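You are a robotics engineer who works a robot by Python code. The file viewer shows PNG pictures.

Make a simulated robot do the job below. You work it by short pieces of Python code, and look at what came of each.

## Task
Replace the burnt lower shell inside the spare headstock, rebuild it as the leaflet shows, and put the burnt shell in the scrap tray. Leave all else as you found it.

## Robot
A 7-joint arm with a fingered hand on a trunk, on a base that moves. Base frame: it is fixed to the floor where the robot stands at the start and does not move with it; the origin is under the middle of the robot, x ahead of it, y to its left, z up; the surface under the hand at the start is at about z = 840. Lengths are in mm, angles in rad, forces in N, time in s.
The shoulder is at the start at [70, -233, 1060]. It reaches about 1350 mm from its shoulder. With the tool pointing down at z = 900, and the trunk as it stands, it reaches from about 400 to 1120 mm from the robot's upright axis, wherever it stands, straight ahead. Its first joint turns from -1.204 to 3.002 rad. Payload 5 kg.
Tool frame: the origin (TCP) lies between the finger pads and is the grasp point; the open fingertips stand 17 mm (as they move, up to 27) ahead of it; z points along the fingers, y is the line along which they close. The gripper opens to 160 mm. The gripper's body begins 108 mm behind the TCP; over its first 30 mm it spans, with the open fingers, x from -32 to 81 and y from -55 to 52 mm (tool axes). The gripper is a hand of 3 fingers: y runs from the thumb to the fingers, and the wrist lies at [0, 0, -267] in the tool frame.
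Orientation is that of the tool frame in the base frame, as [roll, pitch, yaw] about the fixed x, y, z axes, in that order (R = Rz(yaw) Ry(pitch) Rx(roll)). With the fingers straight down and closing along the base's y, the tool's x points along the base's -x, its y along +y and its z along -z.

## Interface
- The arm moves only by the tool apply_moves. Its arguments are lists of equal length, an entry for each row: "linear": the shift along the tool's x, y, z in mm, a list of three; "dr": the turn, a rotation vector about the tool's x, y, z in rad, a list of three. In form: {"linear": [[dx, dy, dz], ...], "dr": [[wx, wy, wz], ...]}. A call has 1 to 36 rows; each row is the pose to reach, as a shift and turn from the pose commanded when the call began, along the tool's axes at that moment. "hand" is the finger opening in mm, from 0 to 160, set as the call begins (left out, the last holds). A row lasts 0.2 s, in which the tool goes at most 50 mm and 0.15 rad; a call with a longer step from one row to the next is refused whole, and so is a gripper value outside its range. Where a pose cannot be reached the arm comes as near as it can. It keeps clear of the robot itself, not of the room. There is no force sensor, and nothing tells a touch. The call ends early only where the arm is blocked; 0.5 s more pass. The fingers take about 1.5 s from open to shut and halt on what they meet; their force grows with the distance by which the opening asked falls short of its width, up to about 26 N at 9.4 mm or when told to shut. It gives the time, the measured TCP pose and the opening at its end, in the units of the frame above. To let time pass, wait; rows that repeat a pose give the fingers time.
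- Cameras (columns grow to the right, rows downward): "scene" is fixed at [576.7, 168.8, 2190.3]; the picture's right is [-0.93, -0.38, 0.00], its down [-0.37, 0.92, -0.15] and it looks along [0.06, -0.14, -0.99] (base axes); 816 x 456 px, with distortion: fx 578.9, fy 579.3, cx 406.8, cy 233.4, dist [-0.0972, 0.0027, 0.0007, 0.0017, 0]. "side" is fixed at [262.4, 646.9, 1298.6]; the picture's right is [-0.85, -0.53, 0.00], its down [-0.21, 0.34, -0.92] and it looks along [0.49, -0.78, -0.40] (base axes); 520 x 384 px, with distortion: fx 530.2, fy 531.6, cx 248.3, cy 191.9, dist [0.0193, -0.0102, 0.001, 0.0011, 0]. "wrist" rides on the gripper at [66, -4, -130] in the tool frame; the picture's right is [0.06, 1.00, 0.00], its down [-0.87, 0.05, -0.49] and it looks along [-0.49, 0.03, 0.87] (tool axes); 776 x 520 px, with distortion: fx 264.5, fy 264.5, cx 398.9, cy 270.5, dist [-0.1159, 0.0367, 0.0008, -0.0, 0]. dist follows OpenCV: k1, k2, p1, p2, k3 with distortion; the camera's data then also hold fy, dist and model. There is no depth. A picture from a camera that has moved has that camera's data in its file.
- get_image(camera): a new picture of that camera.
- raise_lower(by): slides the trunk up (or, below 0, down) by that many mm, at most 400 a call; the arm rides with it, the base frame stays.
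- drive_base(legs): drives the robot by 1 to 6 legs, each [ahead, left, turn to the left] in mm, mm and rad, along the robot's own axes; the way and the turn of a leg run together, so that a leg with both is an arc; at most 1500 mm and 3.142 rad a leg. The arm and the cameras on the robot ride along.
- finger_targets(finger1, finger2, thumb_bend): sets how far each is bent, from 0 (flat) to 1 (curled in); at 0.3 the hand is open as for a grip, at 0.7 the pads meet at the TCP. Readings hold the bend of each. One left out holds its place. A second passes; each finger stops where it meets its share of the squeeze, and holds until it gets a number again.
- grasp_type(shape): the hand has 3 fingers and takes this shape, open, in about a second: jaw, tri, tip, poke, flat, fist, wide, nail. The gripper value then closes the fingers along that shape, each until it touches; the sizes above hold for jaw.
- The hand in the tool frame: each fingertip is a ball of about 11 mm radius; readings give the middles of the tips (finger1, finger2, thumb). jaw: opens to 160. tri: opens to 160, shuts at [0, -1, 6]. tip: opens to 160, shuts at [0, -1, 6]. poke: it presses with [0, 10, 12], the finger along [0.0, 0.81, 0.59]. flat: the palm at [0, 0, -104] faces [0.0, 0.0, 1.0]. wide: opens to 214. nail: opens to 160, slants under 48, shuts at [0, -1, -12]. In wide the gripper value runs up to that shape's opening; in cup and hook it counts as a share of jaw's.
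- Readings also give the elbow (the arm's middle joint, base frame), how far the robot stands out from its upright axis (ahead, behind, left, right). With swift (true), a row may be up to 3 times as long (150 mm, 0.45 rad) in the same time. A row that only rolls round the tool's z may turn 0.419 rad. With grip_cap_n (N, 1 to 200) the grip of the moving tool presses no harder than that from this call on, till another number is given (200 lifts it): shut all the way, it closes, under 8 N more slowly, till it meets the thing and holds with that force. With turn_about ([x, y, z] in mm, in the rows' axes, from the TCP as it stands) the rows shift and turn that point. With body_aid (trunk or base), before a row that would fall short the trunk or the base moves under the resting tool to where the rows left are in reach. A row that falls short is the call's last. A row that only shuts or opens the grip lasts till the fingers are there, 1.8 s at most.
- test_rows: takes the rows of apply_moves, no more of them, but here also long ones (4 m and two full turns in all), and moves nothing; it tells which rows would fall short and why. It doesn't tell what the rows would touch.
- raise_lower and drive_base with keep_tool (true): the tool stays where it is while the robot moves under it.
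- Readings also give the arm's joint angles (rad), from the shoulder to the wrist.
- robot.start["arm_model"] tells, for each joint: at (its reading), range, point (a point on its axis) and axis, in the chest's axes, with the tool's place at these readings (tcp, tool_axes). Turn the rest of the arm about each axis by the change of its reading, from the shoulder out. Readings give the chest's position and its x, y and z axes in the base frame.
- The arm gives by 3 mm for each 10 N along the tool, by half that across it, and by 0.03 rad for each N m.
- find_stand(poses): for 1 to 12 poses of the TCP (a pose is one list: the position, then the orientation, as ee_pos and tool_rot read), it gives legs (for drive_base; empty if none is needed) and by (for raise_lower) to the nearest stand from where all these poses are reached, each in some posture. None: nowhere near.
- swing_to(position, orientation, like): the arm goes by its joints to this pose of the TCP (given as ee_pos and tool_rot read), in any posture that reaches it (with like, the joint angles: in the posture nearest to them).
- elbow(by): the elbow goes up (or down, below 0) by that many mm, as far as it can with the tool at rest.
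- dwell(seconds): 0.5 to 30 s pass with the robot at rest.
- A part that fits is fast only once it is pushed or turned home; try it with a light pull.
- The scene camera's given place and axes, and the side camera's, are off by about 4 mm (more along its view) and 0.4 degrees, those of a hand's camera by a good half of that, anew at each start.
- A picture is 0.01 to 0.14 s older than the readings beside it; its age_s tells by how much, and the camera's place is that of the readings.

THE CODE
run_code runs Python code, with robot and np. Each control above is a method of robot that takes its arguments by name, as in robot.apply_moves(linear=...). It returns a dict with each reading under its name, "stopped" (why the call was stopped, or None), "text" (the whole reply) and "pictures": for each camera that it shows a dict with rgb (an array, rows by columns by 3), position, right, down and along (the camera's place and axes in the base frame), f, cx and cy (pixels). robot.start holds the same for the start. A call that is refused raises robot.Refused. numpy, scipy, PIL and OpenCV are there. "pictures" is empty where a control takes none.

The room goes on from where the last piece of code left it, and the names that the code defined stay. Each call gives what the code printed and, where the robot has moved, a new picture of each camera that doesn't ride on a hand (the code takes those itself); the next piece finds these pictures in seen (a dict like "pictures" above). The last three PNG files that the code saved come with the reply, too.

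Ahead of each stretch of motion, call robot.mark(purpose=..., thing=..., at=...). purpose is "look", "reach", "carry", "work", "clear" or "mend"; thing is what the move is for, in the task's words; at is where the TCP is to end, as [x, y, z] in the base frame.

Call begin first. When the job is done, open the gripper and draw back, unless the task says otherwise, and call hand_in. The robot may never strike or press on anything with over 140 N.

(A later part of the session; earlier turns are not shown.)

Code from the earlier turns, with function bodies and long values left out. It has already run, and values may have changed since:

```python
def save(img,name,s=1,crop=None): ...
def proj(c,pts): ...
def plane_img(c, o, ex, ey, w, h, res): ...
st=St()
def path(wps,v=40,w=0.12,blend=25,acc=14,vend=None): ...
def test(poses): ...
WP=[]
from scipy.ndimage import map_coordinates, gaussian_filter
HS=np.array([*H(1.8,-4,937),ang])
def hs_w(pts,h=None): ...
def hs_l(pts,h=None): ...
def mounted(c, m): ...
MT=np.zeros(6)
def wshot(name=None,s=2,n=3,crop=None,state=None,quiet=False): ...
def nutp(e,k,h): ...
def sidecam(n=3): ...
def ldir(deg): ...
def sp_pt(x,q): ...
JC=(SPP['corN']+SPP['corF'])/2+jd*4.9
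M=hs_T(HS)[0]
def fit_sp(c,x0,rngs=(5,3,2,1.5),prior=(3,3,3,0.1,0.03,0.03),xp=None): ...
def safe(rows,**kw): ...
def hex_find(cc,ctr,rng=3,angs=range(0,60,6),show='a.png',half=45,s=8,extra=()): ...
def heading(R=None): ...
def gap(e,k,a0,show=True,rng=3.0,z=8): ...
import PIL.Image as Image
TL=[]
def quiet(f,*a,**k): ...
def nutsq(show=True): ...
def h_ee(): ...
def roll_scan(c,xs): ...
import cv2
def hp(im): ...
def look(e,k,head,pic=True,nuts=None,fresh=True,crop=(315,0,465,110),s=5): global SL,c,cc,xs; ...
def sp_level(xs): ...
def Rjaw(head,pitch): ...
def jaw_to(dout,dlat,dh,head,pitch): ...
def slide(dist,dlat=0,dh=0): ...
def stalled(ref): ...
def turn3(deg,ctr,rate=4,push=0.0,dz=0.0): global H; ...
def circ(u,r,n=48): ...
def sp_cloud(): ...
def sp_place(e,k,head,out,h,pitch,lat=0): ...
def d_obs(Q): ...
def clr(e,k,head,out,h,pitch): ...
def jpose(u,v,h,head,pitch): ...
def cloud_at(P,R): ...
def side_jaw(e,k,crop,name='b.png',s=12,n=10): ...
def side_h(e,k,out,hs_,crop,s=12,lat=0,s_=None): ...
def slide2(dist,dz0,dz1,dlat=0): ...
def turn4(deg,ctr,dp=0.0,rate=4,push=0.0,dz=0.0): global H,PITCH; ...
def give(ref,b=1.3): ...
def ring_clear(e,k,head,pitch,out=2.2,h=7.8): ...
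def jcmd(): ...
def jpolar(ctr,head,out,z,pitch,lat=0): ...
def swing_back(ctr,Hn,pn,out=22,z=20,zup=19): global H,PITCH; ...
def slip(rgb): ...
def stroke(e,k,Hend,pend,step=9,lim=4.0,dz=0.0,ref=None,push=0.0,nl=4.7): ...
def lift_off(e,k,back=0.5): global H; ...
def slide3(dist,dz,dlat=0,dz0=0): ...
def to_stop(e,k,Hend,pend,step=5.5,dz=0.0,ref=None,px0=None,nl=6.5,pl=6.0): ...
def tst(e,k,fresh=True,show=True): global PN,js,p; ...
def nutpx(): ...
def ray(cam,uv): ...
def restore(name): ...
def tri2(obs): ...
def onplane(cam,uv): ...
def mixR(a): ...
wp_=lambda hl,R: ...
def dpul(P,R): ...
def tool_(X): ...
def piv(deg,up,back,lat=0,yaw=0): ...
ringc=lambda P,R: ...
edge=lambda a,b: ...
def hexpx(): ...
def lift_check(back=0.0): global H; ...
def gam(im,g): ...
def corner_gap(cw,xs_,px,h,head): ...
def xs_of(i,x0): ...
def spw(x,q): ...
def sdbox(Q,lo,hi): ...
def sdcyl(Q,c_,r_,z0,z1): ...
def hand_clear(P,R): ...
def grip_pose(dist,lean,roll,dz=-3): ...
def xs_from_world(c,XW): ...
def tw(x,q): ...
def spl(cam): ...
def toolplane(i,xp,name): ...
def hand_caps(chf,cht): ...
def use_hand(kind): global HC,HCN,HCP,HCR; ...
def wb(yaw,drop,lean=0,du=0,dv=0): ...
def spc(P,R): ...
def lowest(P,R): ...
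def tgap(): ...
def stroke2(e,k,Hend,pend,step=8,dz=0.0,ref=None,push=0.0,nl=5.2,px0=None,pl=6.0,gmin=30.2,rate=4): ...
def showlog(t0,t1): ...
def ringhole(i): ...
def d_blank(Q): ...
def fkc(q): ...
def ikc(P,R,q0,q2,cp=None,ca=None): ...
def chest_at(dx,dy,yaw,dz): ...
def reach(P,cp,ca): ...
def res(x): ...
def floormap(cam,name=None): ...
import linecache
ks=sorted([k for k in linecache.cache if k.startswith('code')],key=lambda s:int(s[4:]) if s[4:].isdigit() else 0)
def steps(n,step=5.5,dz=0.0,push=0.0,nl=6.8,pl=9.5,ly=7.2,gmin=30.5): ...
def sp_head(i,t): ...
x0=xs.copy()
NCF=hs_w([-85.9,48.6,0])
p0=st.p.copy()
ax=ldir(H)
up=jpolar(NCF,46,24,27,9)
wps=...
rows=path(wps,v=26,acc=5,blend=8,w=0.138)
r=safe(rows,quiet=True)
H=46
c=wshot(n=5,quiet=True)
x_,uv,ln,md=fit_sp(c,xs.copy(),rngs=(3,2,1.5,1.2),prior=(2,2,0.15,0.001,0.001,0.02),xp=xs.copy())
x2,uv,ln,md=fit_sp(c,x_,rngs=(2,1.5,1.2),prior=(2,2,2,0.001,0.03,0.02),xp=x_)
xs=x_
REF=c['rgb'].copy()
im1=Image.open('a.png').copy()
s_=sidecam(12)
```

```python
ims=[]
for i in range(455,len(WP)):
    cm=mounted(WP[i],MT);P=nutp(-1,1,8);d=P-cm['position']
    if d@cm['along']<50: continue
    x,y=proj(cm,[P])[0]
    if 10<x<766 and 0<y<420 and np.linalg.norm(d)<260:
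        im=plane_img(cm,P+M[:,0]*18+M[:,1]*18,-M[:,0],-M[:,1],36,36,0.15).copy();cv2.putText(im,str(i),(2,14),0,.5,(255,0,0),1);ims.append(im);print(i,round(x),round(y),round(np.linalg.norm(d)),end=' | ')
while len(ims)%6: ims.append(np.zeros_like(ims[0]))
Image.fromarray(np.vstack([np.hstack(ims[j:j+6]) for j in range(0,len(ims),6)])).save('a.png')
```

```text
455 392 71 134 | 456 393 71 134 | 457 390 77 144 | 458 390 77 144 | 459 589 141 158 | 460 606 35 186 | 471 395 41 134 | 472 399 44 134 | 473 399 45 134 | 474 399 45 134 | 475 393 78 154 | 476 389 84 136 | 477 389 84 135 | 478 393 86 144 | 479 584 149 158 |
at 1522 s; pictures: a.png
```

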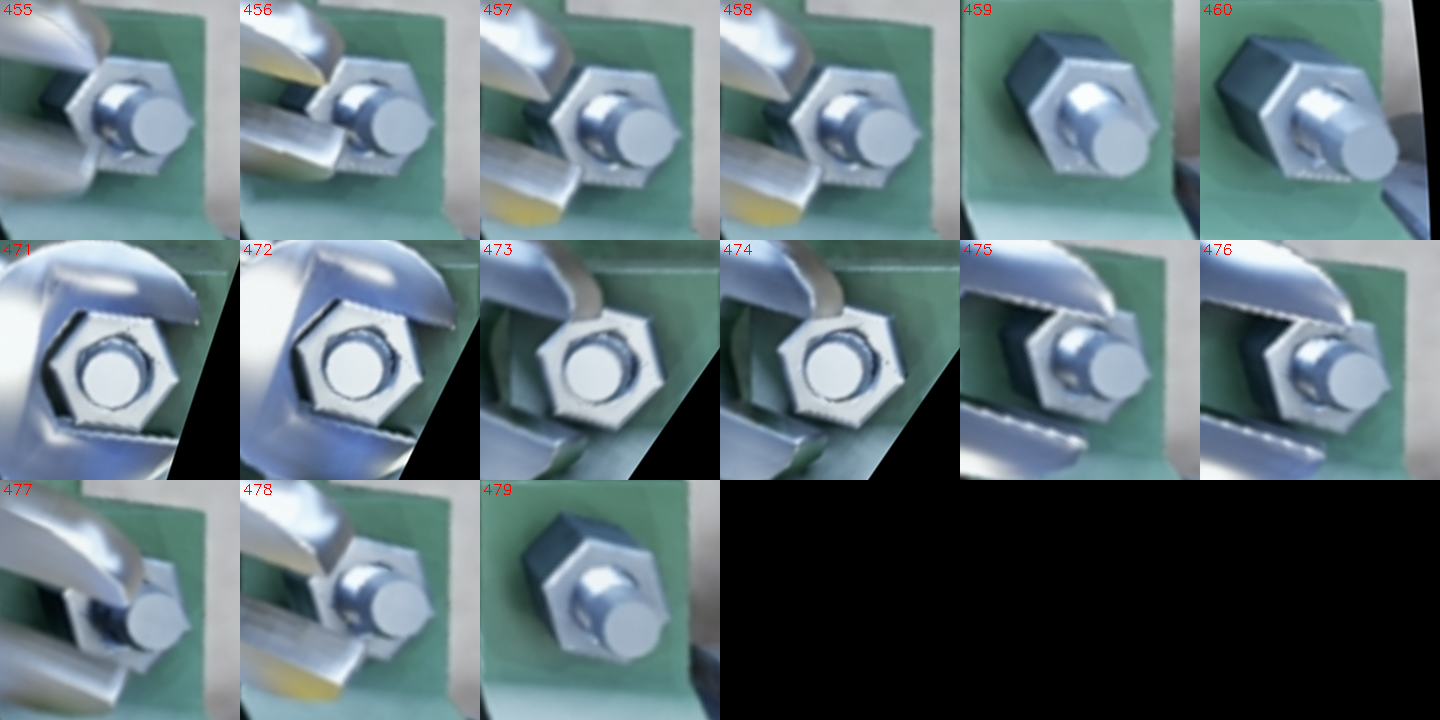

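```python
for i in (472,473,474,475,476,478,479,459,460):
    cm=mounted(WP[i],MT);cm=dict(cm)
    for q_ in('gm','gx','gy','polys'): cm.pop(q_,None)
    P,a,s2=hex_find(cm,nutp(-1,1,8),rng=3,show=None,angs=range(8,36,4));print(i,round(a,1),round(s2),np.round(hs_l(P),1))
cm=mounted(WP[-1],MT);P=nutp(-1,1,8)
im=plane_img(cm,P+M[:,0]*22+M[:,1]*22,-M[:,0],-M[:,1],44,44,0.06).copy();Image.fromarray(im).save('a.png')
cm=mounted(WP[474],MT)
im=plane_img(cm,P+M[:,0]*22+M[:,1]*22,-M[:,0],-M[:,1],44,44,0.06).copy();Image.fromarray(im).save('b.png')
```

```text
472 14.7 50 [-84.9  47.7   8. ]
473 15.1 47 [-85.   47.1   8. ]
474 15.1 49 [-85.1  47.5   8. ]
475 14.4 41 [-86.   48.1   8. ]
476 13.1 42 [-86.   46.6   8. ]
478 13.6 35 [-86.6  48.4   8. ]
479 15.3 41 [-85.7  47.9   8. ]
459 24.4 42 [-86.8  48.4   8. ]
460 23.5 37 [-85.3  47.8   8. ]
at 1522 s; pictures: a.png, b.png
```

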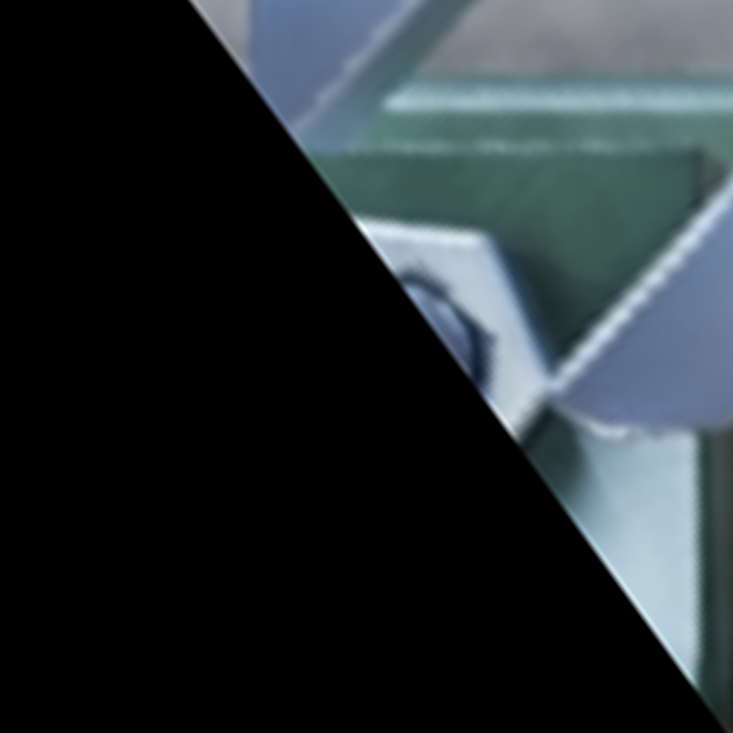

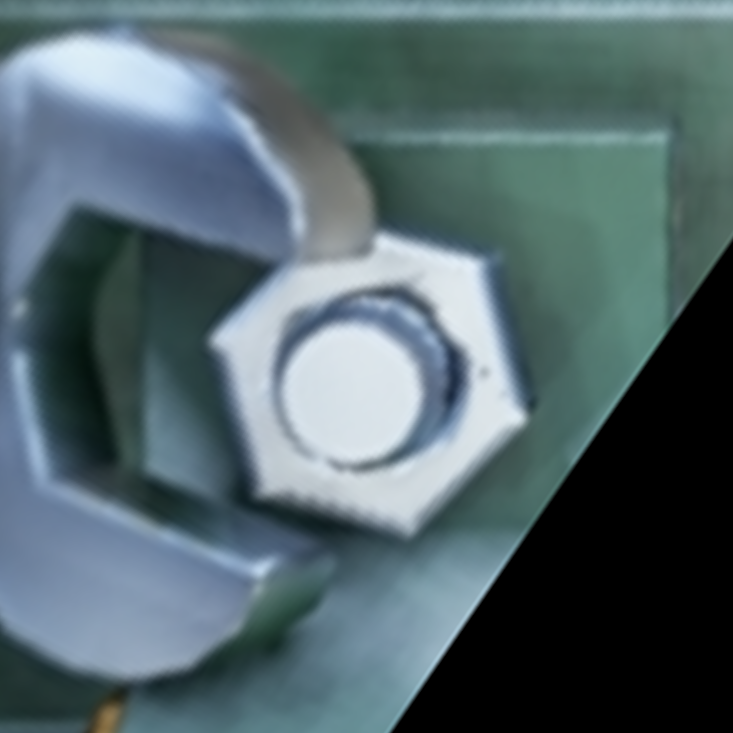

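```python
t1=jpolar(NCF,51,11,25,8)
robot.mark(purpose='look',thing='far chuck-side cap nut',at=t1[0].tolist())
r=safe(path([(t1[0],t1[1],7)],v=7,w=0.04,acc=4),quiet=True);H=51;PITCH=8
js,p=look(-1,1,H,nuts=(),crop=(280,0,520,140),s=5,pic=False)
print('ee z',st.last['ee_pos'][2]-HS[2],h_ee(),tgap(),hs_l(jcmd()))
g=gap(-1,1,20)
cm=dict(mounted(WP[-1],MT))
for q_ in('gm','gx','gy','polys'): cm.pop(q_,None)
P,a,s2=hex_find(cm,nutp(-1,1,8),rng=3,show=None,angs=range(8,36,4));print(round(a,1),round(s2),np.round(hs_l(P),1))
P=nutp(-1,1,8);ims=[plane_img(mounted(WP[i],MT),P+M[:,0]*20+M[:,1]*20,-M[:,0],-M[:,1],40,40,0.08).copy() for i in(-1,479,459)]
Image.fromarray(np.hstack(ims)).save('b.png')
```

```text
spanner in hand [97.59 -3.45  1.45] [ 9.5  -0.   -1.37] 0.39 312 slip px [(np.float64(-0.0), np.float64(0.0), 0.99), (np.float64(-0.0), np.float64(-0.0), 0.92)]
  fit: tcp shift [ 1.32 -0.56 -0.54] rot [ 0.94  0.37 -0.19] n 32 md 0.3
jaw: out, lateral, height, angle [ 9.26  0.69 27.43  0.1 ]
ee z 40.65407680614828 26.76875519868654 31.200000000000003 [-92.86  56.95  24.98]
  nut flats 25.8 (score 47, off [-0.9  0.8]) -> jaw heading wanted 55.8; out, lat, h, angle [ 9.19  2.   27.87 -4.64] ee z 40.7
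23.9 44 [-85.8  48.7   8. ]
at 1523 s; pictures: scene, side, a.png, b.png
```

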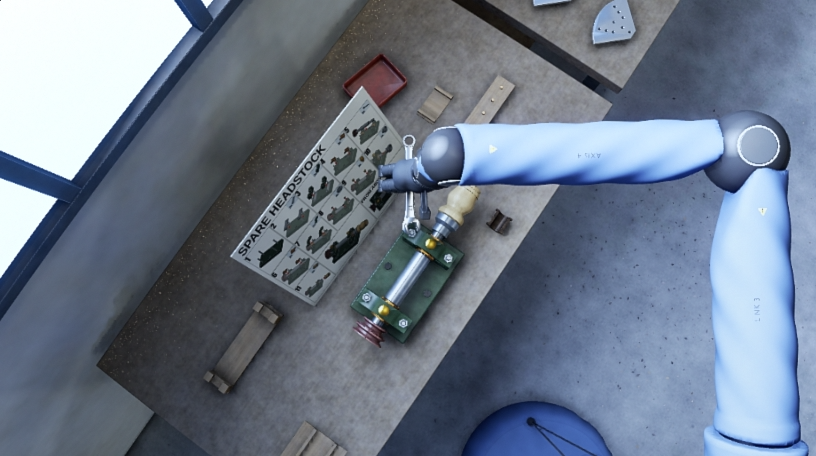

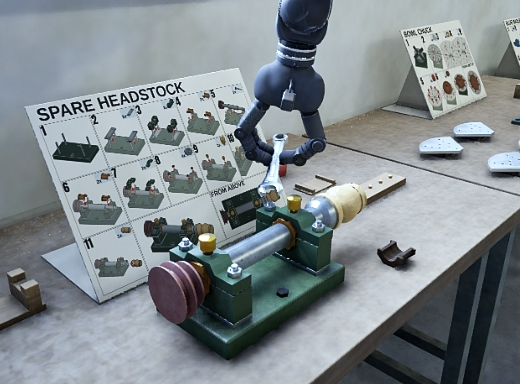

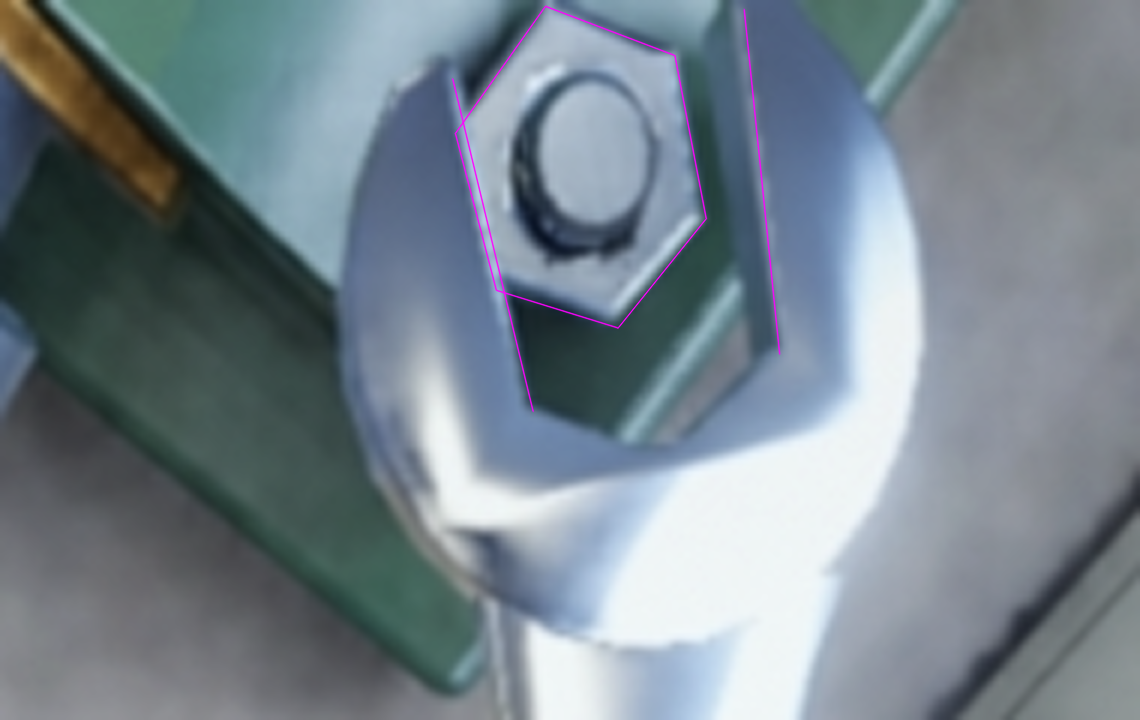

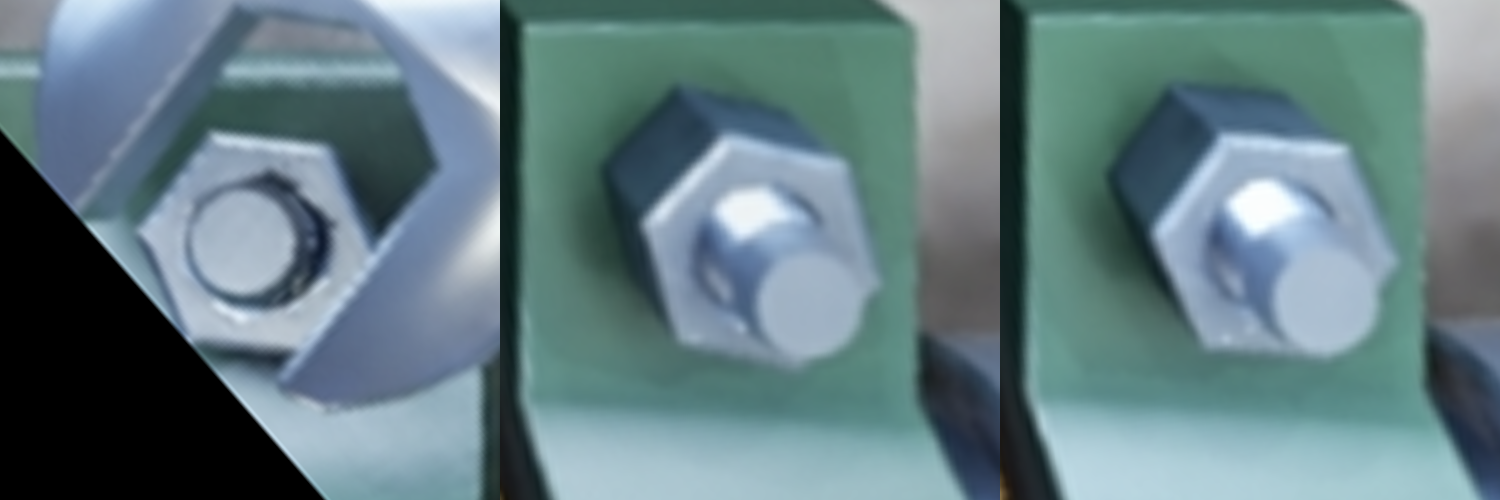

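```python
print([k for k in WP[-1].keys()])
NA={}
import time as _t;t0=_t.time()
for nm,(e,k) in dict(Pn=(1,-1),Pf=(1,1),Cn=(-1,-1),Cf=(-1,1)).items():
    L=[]
    for i in range(345,len(WP)):
        cm=mounted(WP[i],MT);P=nutp(e,k,8);d=P-cm['position']
        if d@cm['along']<50 or np.linalg.norm(d)>300: continue
        if d@cm['along']/np.linalg.norm(d)<0.5: continue
        x,y=proj(cm,[P])[0]
        if 18<x<758 and 14<y<420: L.append(i)
    NA[nm]=L;print(nm,L)
```

```text
['position', 'right', 'down', 'along', 'f', 'cx', 'cy', 'fy', 'dist', 'model', 'age_s', 'rgb', 'ee', 'tcp', 'R', 'tips', 'cmd', 'state', 'polys']
Pn [345, 346, 358, 359, 360, 361, 362, 363, 364, 365, 366, 369, 370, 371, 372, 385, 399, 414, 415, 429, 430, 431, 432, 433, 434, 438, 439, 440, 441, 442, 443, 444, 445, 446, 447, 448, 449, 450, 451, 452, 453, 454, 455, 456, 457, 458, 469, 470, 471, 472, 473, 474, 475, 476, 477, 478, 486, 488, 489, 490, 491, 492, 493, 494, 495, 496]
Pf [360, 361, 362, 363, 364, 365, 366, 375, 376, 377, 378, 379, 380, 381, 382, 385, 386, 387, 388, 389, 390, 391, 392, 393, 394, 395, 396, 399, 400, 401, 402, 403, 404, 405, 406, 407, 408, 409, 410, 411, 412, 413, 414, 415, 416, 429, 430, 431, 432, 433, 434, 435, 436, 437, 438, 439, 440, 441, 442, 443, 444, 445, 446, 449, 450, 453, 457, 458, 460, 469, 470, 471, 472, 473, 474, 475, 478]
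Cn [355, 356, 357, 358, 359, 360, 361, 362, 363, 364, 365, 366, 440, 446, 449, 488, 489, 490, 491, 492, 493, 494, 495, 496]
Cf [431, 432, 433, 434, 435, 436, 437, 440, 441, 442, 443, 444, 445, 446, 447, 448, 449, 450, 451, 452, 453, 454, 455, 456, 457, 458, 459, 460, 471, 472, 473, 474, 475, 476, 477, 478, 479, 498]
at 1523 s; pictures: none, as the robot has not moved
```

```python
def nutsheet(nm,e,k,ids,name,cols=8,res=0.16,hw=15):
    ims=[]
    for i in ids:
        cm=mounted(WP[i],MT);P=nutp(e,k,8)
        im=plane_img(cm,P+M[:,0]*hw+M[:,1]*hw,-M[:,0],-M[:,1],2*hw,2*hw,res).copy();cv2.putText(im,nm+str(i),(2,14),0,.5,(255,0,0),1);ims.append(im)
    while len(ims)%cols: ims.append(np.zeros_like(ims[0]))
    Image.fromarray(np.vstack([np.hstack(ims[j:j+cols]) for j in range(0,len(ims),cols)])).save(name)
nutsheet('Pn',1,-1,[345,346,358,360,362,364,366,369,370,371,372,385,399,414,415,429,430,432,434,438,440,442,446,449,453,458,470,472,475,478,486,488,489,492,494,496],'a.png',cols=9,res=0.18)
nutsheet('Pf',1,1,[360,363,366,375,377,382,385,387,392,396,399,401,406,410,412,413,414,415,416,429,431,434,437,440,443,446,449,450,453,457,460,469,471,473,475,478],'b.png',cols=9,res=0.18)
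nutsheet('Cn',-1,-1,NA['Cn'],'c.png',cols=8,res=0.16)
```

```text
at 1523 s; pictures: a.png, b.png, c.png
```

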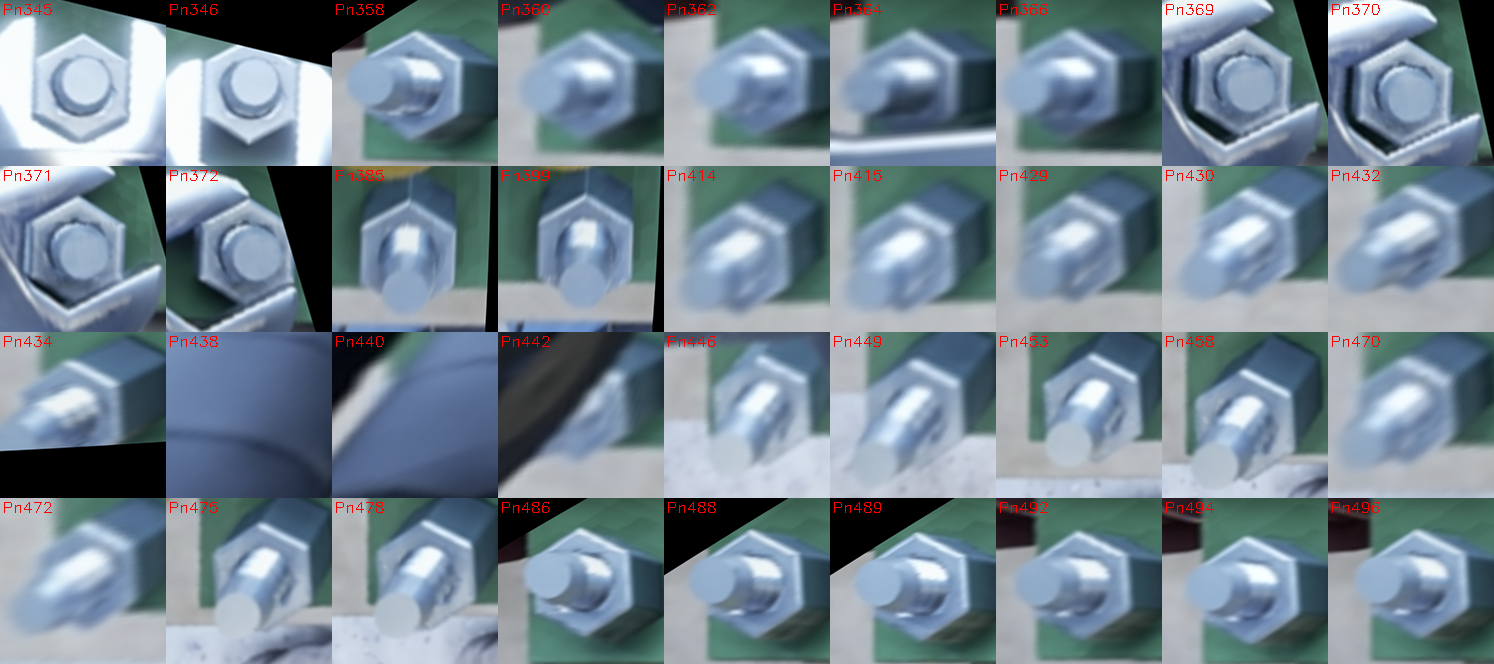

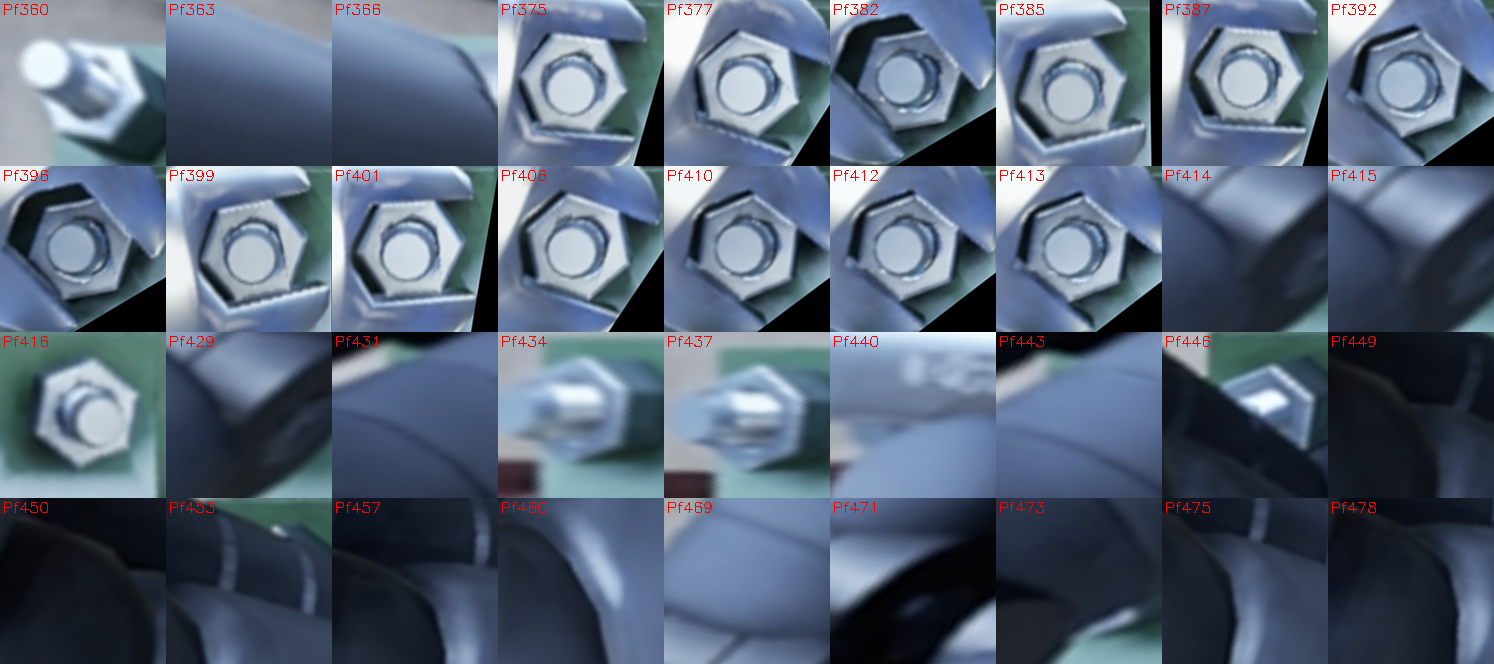

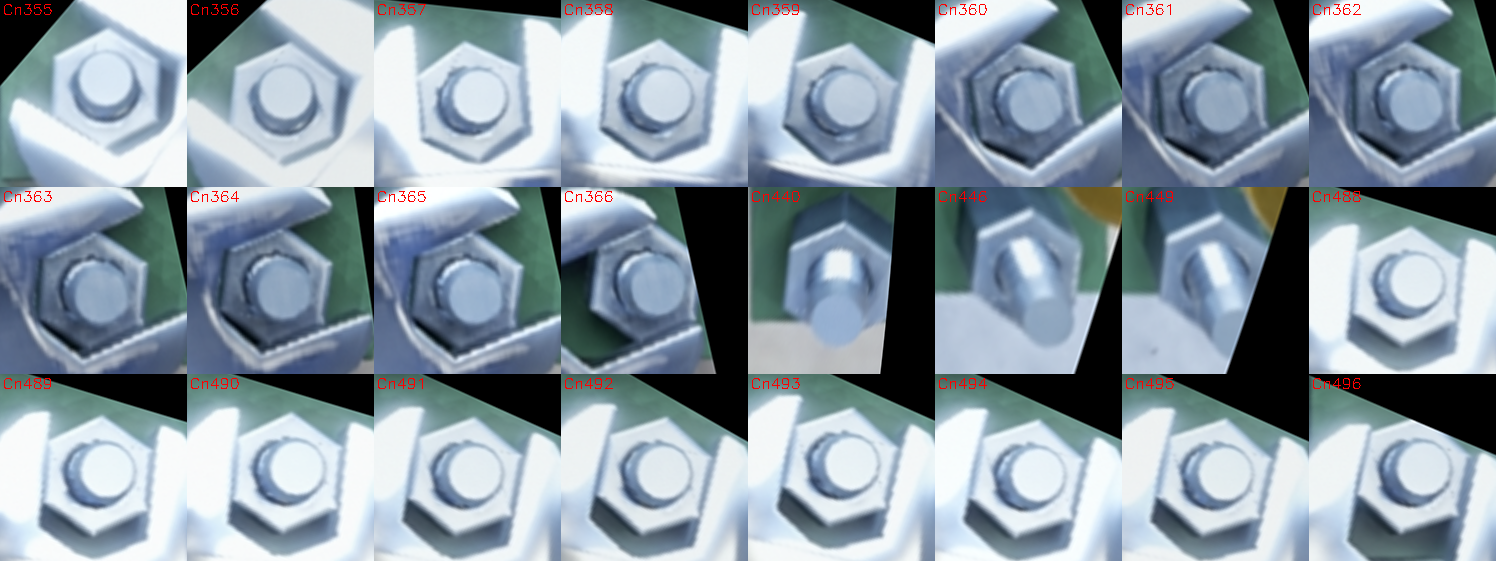

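```python
def nut_ang(i,e,k,angs=range(0,60,6),rng=3):
    cm=dict(mounted(WP[i],MT))
    for q_ in('gm','gx','gy','polys'): cm.pop(q_,None)
    P,a,s2=hex_find(cm,nutp(e,k,8),rng=rng,show=None,angs=angs);return round(a,1),round(s2)
print('Pf',[(i,*nut_ang(i,1,1)) for i in(410,411,412,413,416,433,434,435,436,437,446)])
print('Pn',[(i,*nut_ang(i,1,-1)) for i in(371,385,399,453,475,486,489,494,496)])
print('Cf',[(i,*nut_ang(i,-1,1)) for i in(431,432,433,434,435,436,437,440,446,449,453,455,457,471,472)])
print([(round(t['t']),round(t['H'],1),round(t['nut'],1)) for t in TL if t['e']==-1 and t['k']==1])
nutsheet('Cf',-1,1,NA['Cf'],'a.png',cols=10,res=0.19)
nutsheet('Pf',1,1,[412,413,416,433,434,435,436,437,445,446],'b.png',cols=5,res=0.1)
s_=sidecam(16);save(s_['rgb'],'c.png',8,(160,190,320,290))
```

```text
Pf [(410, np.float64(52.5), 45), (411, np.float64(50.5), 42), (412, np.float64(50.0), 46), (413, np.float64(50.5), 47), (416, np.float64(51.0), 52), (433, np.float64(54.3), 35), (434, np.float64(53.8), 35), (435, np.float64(54.7), 38), (436, np.float64(52.4), 34), (437, np.float64(54.0), 37), (446, np.float64(51.4), 33)]
Pn [(371, np.float64(57.9), 45), (385, np.float64(57.2), 38), (399, np.float64(58.8), 38), (453, np.float64(2.6), 35), (475, np.float64(4.7), 35), (486, np.float64(1.9), 42), (489, np.float64(3.5), 38), (494, np.float64(4.2), 39), (496, np.float64(2.5), 37)]
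Cf [(431, np.float64(12.9), 50), (432, np.float64(4.9), 50), (433, np.float64(57.5), 51), (434, np.float64(48.7), 51), (435, np.float64(39.8), 47), (436, np.float64(40.7), 46), (437, np.float64(40.8), 46), (440, np.float64(41.6), 44), (446, np.float64(21.9), 44), (449, np.float64(24.0), 38), (453, np.float64(21.6), 48), (455, np.float64(21.2), 42), (457, np.float64(22.9), 45), (471, np.float64(22.5), 49), (472, np.float64(14.7), 50)]
[(1309, 161.5, np.float64(163.0)), (1313, 153.3, np.float64(154.7)), (1316, 145.2, np.float64(147.6)), (1319, 137.0, np.float64(138.9)), (1326, 128.0, np.float64(129.8)), (1340, 190.3, np.float64(191.2)), (1344, 182.0, np.float64(186.2)), (1347, 174.0, np.float64(176.7)), (1350, 166.0, np.float64(171.4)), (1425, 171.8, np.float64(172.3)), (1428, 163.5, np.float64(165.2)), (1432, 155.2, np.float64(166.0))]
at 1523 s; pictures: a.png, b.png, c.png
```

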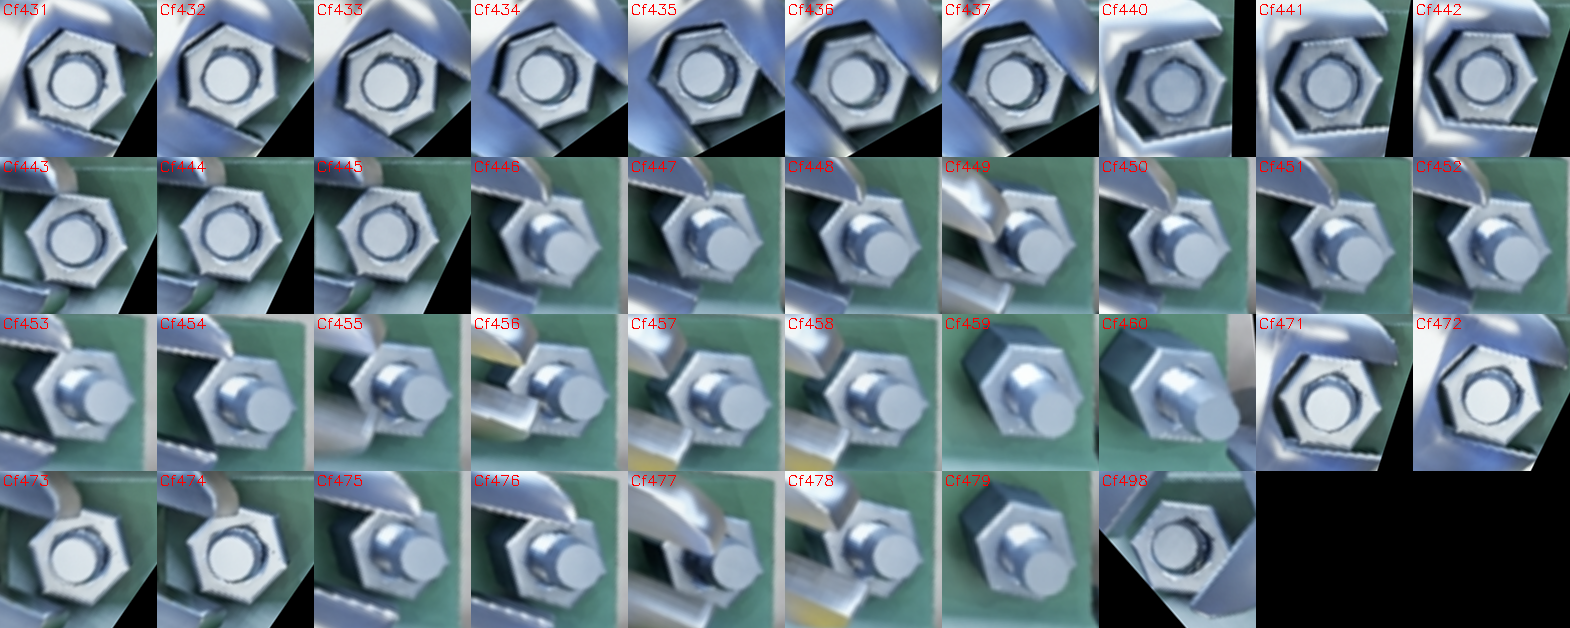

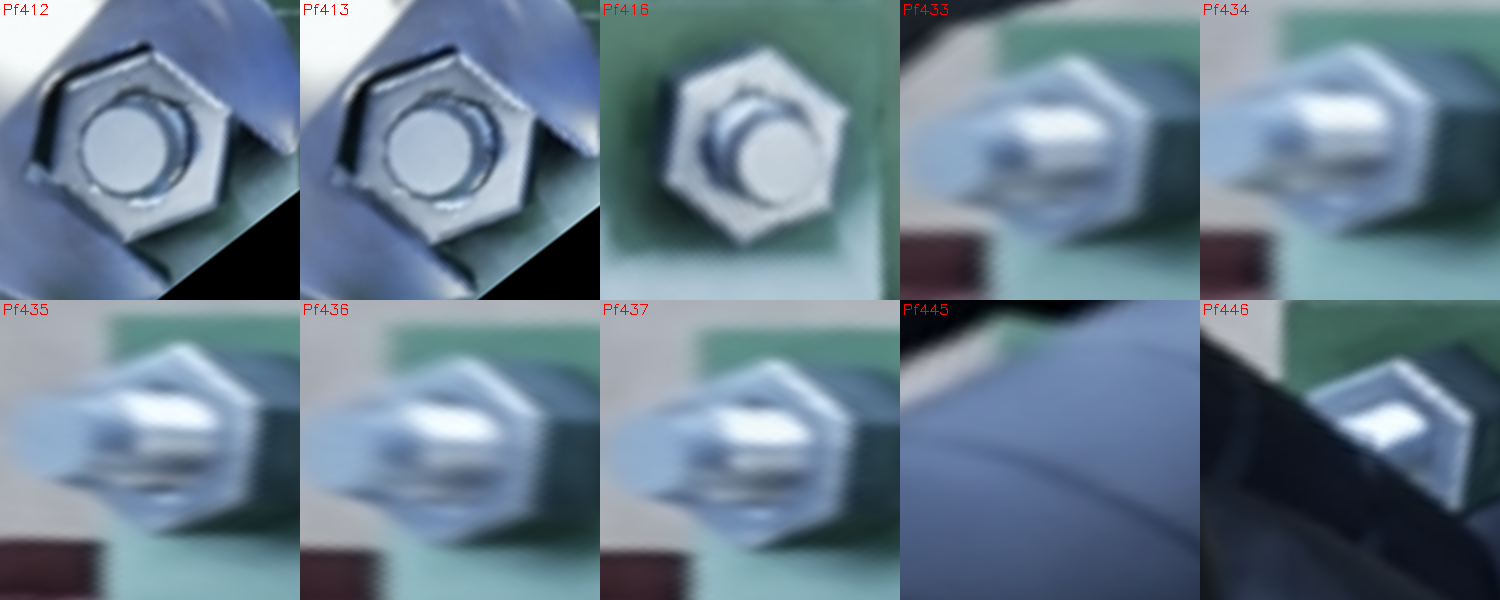

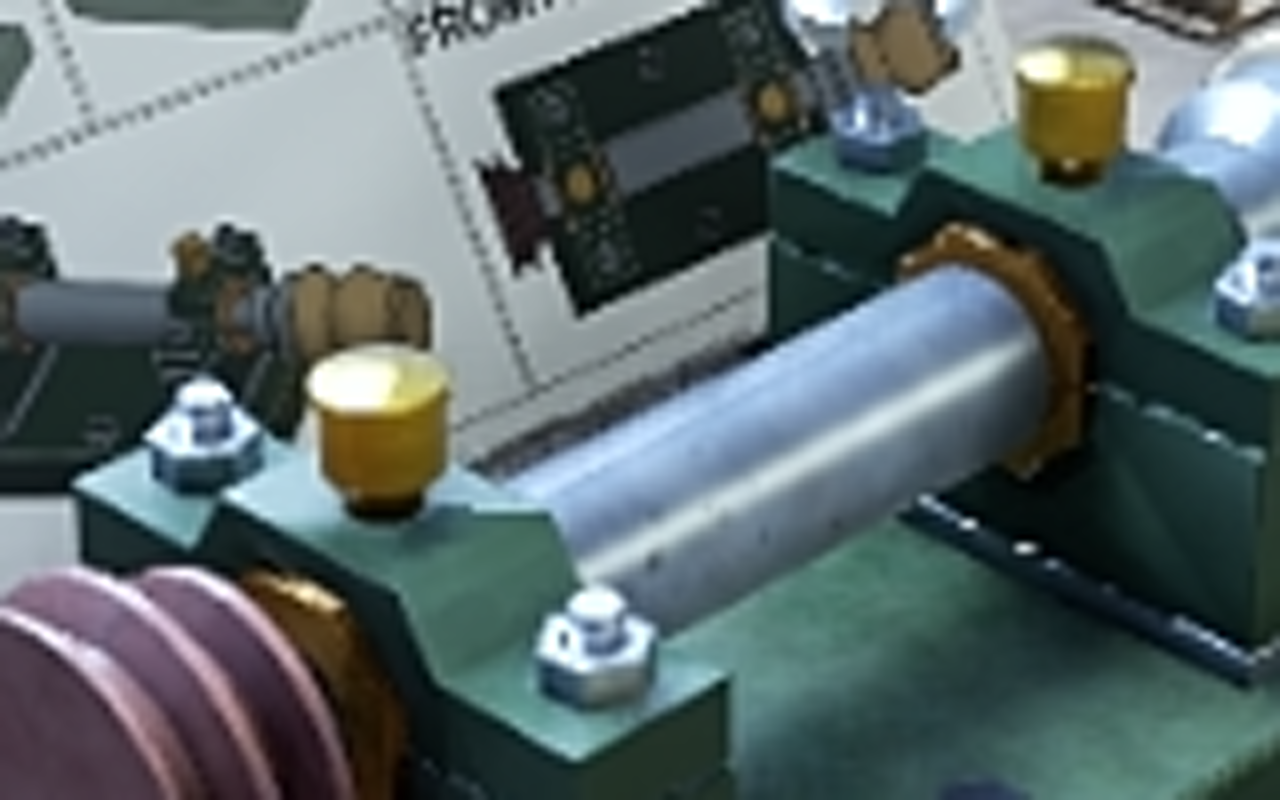

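```python
print('Pn early, same view',[(i,*nut_ang(i,1,-1)) for i in(345,346,358,359,360,361,362,366,369,370,371,372)])
print('Pn late',[(i,*nut_ang(i,1,-1)) for i in(414,415,429,430,446,449,458,478,486,488,490,492,495)])
print('Cn',[(i,*nut_ang(i,-1,-1)) for i in(364,365,366,440,446,449,488,490,491,492,493,495)])
nutsheet('Pn',1,-1,[358,359,371,385,399,486,490,492,495,453],'a.png',cols=5,res=0.1)
print([(round(t['t']),round(t['H'],1),round(t['nut']-t['H'],1),np.round(t['err'],1).tolist()) for t in TL if t['e']==-1 and t['k']==1])
```

```text
Pn early, same view [(345, np.float64(58.8), 34), (346, np.float64(57.3), 34), (358, np.float64(58.0), 36), (359, np.float64(57.9), 37), (360, np.float64(58.1), 34), (361, np.float64(57.0), 35), (362, np.float64(56.3), 35), (366, np.float64(57.5), 35), (369, np.float64(57.3), 46), (370, np.float64(56.6), 46), (371, np.float64(57.9), 45), (372, np.float64(55.9), 41)]
Pn late [(414, np.float64(5.8), 33), (415, np.float64(5.9), 34), (429, np.float64(5.7), 34), (430, np.float64(2.0), 33), (446, np.float64(2.5), 34), (449, np.float64(5.0), 32), (458, np.float64(2.8), 34), (478, np.float64(2.4), 34), (486, np.float64(1.9), 42), (488, np.float64(4.2), 37), (490, np.float64(3.7), 38), (492, np.float64(3.9), 38), (495, np.float64(3.6), 39)]
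Cn [(364, np.float64(52.6), 38), (365, np.float64(52.3), 39), (366, np.float64(52.1), 37), (440, np.float64(53.2), 30), (446, np.float64(55.6), 38), (449, np.float64(53.1), 30), (488, np.float64(54.8), 39), (490, np.float64(55.2), 42), (491, np.float64(49.2), 41), (492, np.float64(47.1), 42), (493, np.float64(47.2), 43), (495, np.float64(47.4), 40)]
[(1309, 161.5, np.float64(1.5), [-0.9, 1.7, -1.9]), (1313, 153.3, np.float64(1.4), [-1.7, 2.1, -2.5]), (1316, 145.2, np.float64(2.5), [0.1, 2.4, -1.9]), (1319, 137.0, np.float64(1.9), [-0.8, 2.4, -2.8]), (1326, 128.0, np.float64(1.8), [-0.6, 1.1, -2.5]), (1340, 190.3, np.float64(0.9), [-1.6, 1.9, -0.8]), (1344, 182.0, np.float64(4.2), [-2.0, 2.5, -2.8]), (1347, 174.0, np.float64(2.7), [-2.3, 1.0, -2.6]), (1350, 166.0, np.float64(5.4), [-0.2, 1.9, -3.2]), (1425, 171.8, np.float64(0.5), [-1.5, 3.0, -2.5]), (1428, 163.5, np.float64(1.7), [-1.0, 2.0, -2.1]), (1432, 155.2, np.float64(10.7), [-0.4, 1.8, -2.7])]
at 1523 s; pictures: a.png
```

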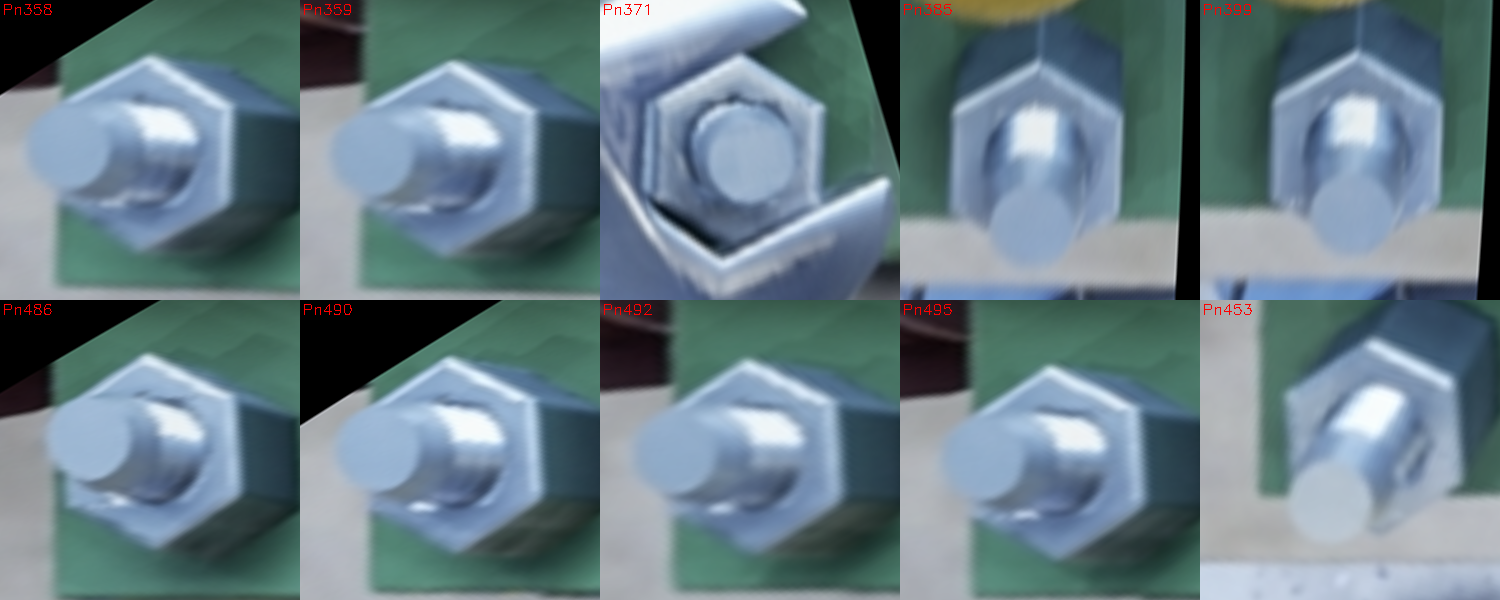

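```python
NB={}
for nm,(e,k) in dict(Pn=(1,-1),Pf=(1,1),Cn=(-1,-1),Cf=(-1,1)).items():
    L=[]
    for i in range(0,375):
        try: cm=mounted(WP[i],MT)
        except Exception as ex: continue
        P=nutp(e,k,8);d=P-cm['position']
        if d@cm['along']<50 or np.linalg.norm(d)>330: continue
        if d@cm['along']/np.linalg.norm(d)<0.55: continue
        x,y=proj(cm,[P])[0]
        if 18<x<758 and 14<y<420: L.append(i)
    NB[nm]=L;print(nm,[i for i in L if i<45 or i>265])
ims=[]
for nm,(e,k) in dict(Pn=(1,-1),Pf=(1,1),Cn=(-1,-1),Cf=(-1,1)).items():
    row=[]
    for i in NB[nm][:9]:
        cm=mounted(WP[i],MT);P=nutp(e,k,8)
        im=plane_img(cm,P+M[:,0]*15+M[:,1]*15,-M[:,0],-M[:,1],30,30,0.18).copy();cv2.putText(im,nm+str(i),(2,14),0,.5,(255,0,0),1);row.append(im)
    ims.append(np.hstack(row))
Image.fromarray(np.vstack(ims)).save('a.png')
```

```text
Pn [2, 3, 4, 5, 6, 7, 8, 9, 10, 11, 12, 13, 36, 37, 38, 39, 43, 44, 266, 267, 268, 269, 270, 271, 272, 273, 274, 275, 276, 277, 278, 279, 280, 281, 282, 283, 284, 289, 290, 291, 292, 293, 294, 295, 296, 297, 298, 299, 300, 301, 302, 319, 321, 322, 323, 324, 325, 326, 327, 329, 330, 336, 337, 338, 339, 340, 341, 342, 343, 344, 345, 346, 358, 359, 360, 361, 362, 363, 364, 365, 366, 369, 370, 371, 372]
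Pf [0, 1, 2, 3, 4, 5, 6, 7, 8, 9, 10, 11, 12, 13, 36, 37, 38, 39, 266, 267, 268, 269, 270, 271, 272, 273, 274, 275, 276, 277, 278, 279, 280, 281, 282, 283, 284, 289, 291, 292, 293, 294, 295, 296, 297, 301, 302, 327, 329, 330, 360, 361, 362, 363, 364, 365, 366]
Cn [2, 3, 4, 5, 6, 7, 8, 9, 11, 12, 13, 38, 39, 40, 44, 277, 278, 279, 280, 281, 282, 283, 284, 291, 292, 293, 294, 295, 296, 297, 319, 328, 329, 330, 334, 335, 336, 337, 338, 339, 355, 356, 357, 358, 359, 360, 361, 362, 363, 364, 365, 366]
Cf [2, 3, 4, 5, 6, 7, 8, 9, 10, 11, 13, 44, 266, 267, 268, 269, 277, 278, 279, 280, 281, 282, 283, 284, 295, 296, 297, 329, 330]
at 1523 s; pictures: a.png
```

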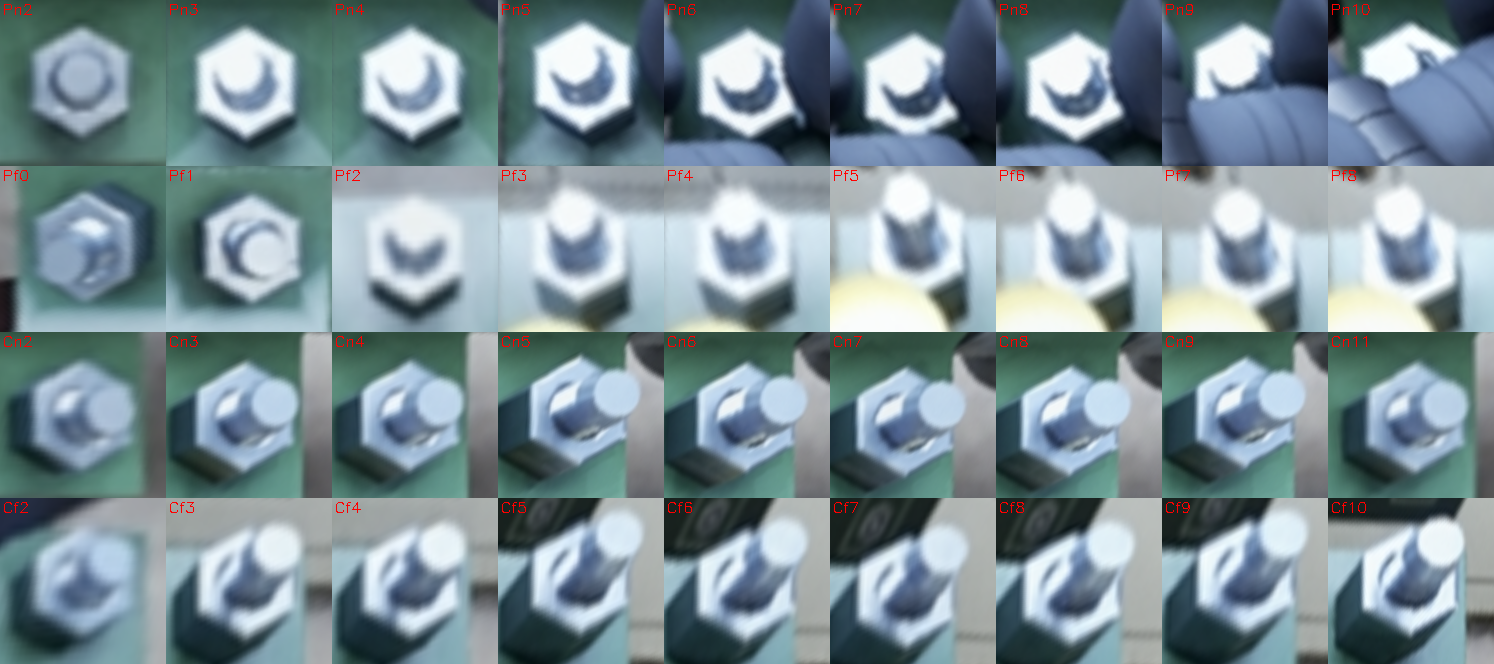

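```python
print('Pf',[(i,*nut_ang(i,1,1)) for i in(284,295,297,301,302,327,329,330,360,375)])
print('Cf',[(i,*nut_ang(i,-1,1)) for i in(282,283,284,295,296,297,329,330,431)])
print('Cn',[(i,*nut_ang(i,-1,-1)) for i in(295,297,319,328,329,330,334,337,339,355)])
print('Pn',[(i,*nut_ang(i,1,-1)) for i in(301,302,319,321,322,323,324,325,326,327,329,330,336,337,338,339,340,341,342,343,344,345)])
nutsheet('Pf',1,1,[284,295,297,301,302,327,329,330,360,375],'a.png',cols=10,res=0.19)
nutsheet('Cf',-1,1,[281,282,283,284,295,296,297,329,330,431],'b.png',cols=10,res=0.19)
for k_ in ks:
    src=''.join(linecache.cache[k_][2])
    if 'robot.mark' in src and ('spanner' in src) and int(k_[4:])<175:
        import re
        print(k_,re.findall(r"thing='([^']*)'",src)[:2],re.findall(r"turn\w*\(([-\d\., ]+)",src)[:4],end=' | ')
```

```text
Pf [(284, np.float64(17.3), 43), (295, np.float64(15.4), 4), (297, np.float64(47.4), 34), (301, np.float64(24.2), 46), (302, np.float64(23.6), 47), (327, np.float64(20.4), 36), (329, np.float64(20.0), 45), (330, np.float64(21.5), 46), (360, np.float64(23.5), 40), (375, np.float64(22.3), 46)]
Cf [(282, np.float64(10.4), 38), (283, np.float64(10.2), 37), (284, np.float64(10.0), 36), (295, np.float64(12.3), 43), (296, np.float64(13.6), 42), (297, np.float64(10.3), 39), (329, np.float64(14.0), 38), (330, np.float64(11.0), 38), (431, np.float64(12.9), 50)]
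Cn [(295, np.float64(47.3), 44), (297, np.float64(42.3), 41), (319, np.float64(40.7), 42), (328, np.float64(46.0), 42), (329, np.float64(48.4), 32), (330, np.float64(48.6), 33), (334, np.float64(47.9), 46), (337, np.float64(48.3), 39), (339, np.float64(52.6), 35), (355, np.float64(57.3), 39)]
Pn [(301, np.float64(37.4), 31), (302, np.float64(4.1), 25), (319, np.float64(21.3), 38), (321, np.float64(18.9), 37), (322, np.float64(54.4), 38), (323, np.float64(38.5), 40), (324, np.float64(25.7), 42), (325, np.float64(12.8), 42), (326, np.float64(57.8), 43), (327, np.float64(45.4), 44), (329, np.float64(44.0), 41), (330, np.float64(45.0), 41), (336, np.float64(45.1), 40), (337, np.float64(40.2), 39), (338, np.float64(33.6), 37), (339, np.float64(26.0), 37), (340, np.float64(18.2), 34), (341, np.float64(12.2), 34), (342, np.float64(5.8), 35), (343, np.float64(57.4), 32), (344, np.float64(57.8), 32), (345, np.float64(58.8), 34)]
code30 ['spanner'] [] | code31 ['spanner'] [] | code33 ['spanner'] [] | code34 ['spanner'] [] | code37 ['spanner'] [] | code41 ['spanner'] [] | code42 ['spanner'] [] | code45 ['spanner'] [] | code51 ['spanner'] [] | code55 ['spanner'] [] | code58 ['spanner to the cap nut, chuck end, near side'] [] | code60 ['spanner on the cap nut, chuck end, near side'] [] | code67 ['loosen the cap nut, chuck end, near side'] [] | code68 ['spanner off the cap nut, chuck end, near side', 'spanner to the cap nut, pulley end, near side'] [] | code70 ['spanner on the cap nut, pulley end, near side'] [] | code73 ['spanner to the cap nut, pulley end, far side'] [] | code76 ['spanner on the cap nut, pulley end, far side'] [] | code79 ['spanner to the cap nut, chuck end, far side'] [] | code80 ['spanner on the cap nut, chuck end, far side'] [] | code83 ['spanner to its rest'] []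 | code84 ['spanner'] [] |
at 1523 s; pictures: a.png, b.png
```

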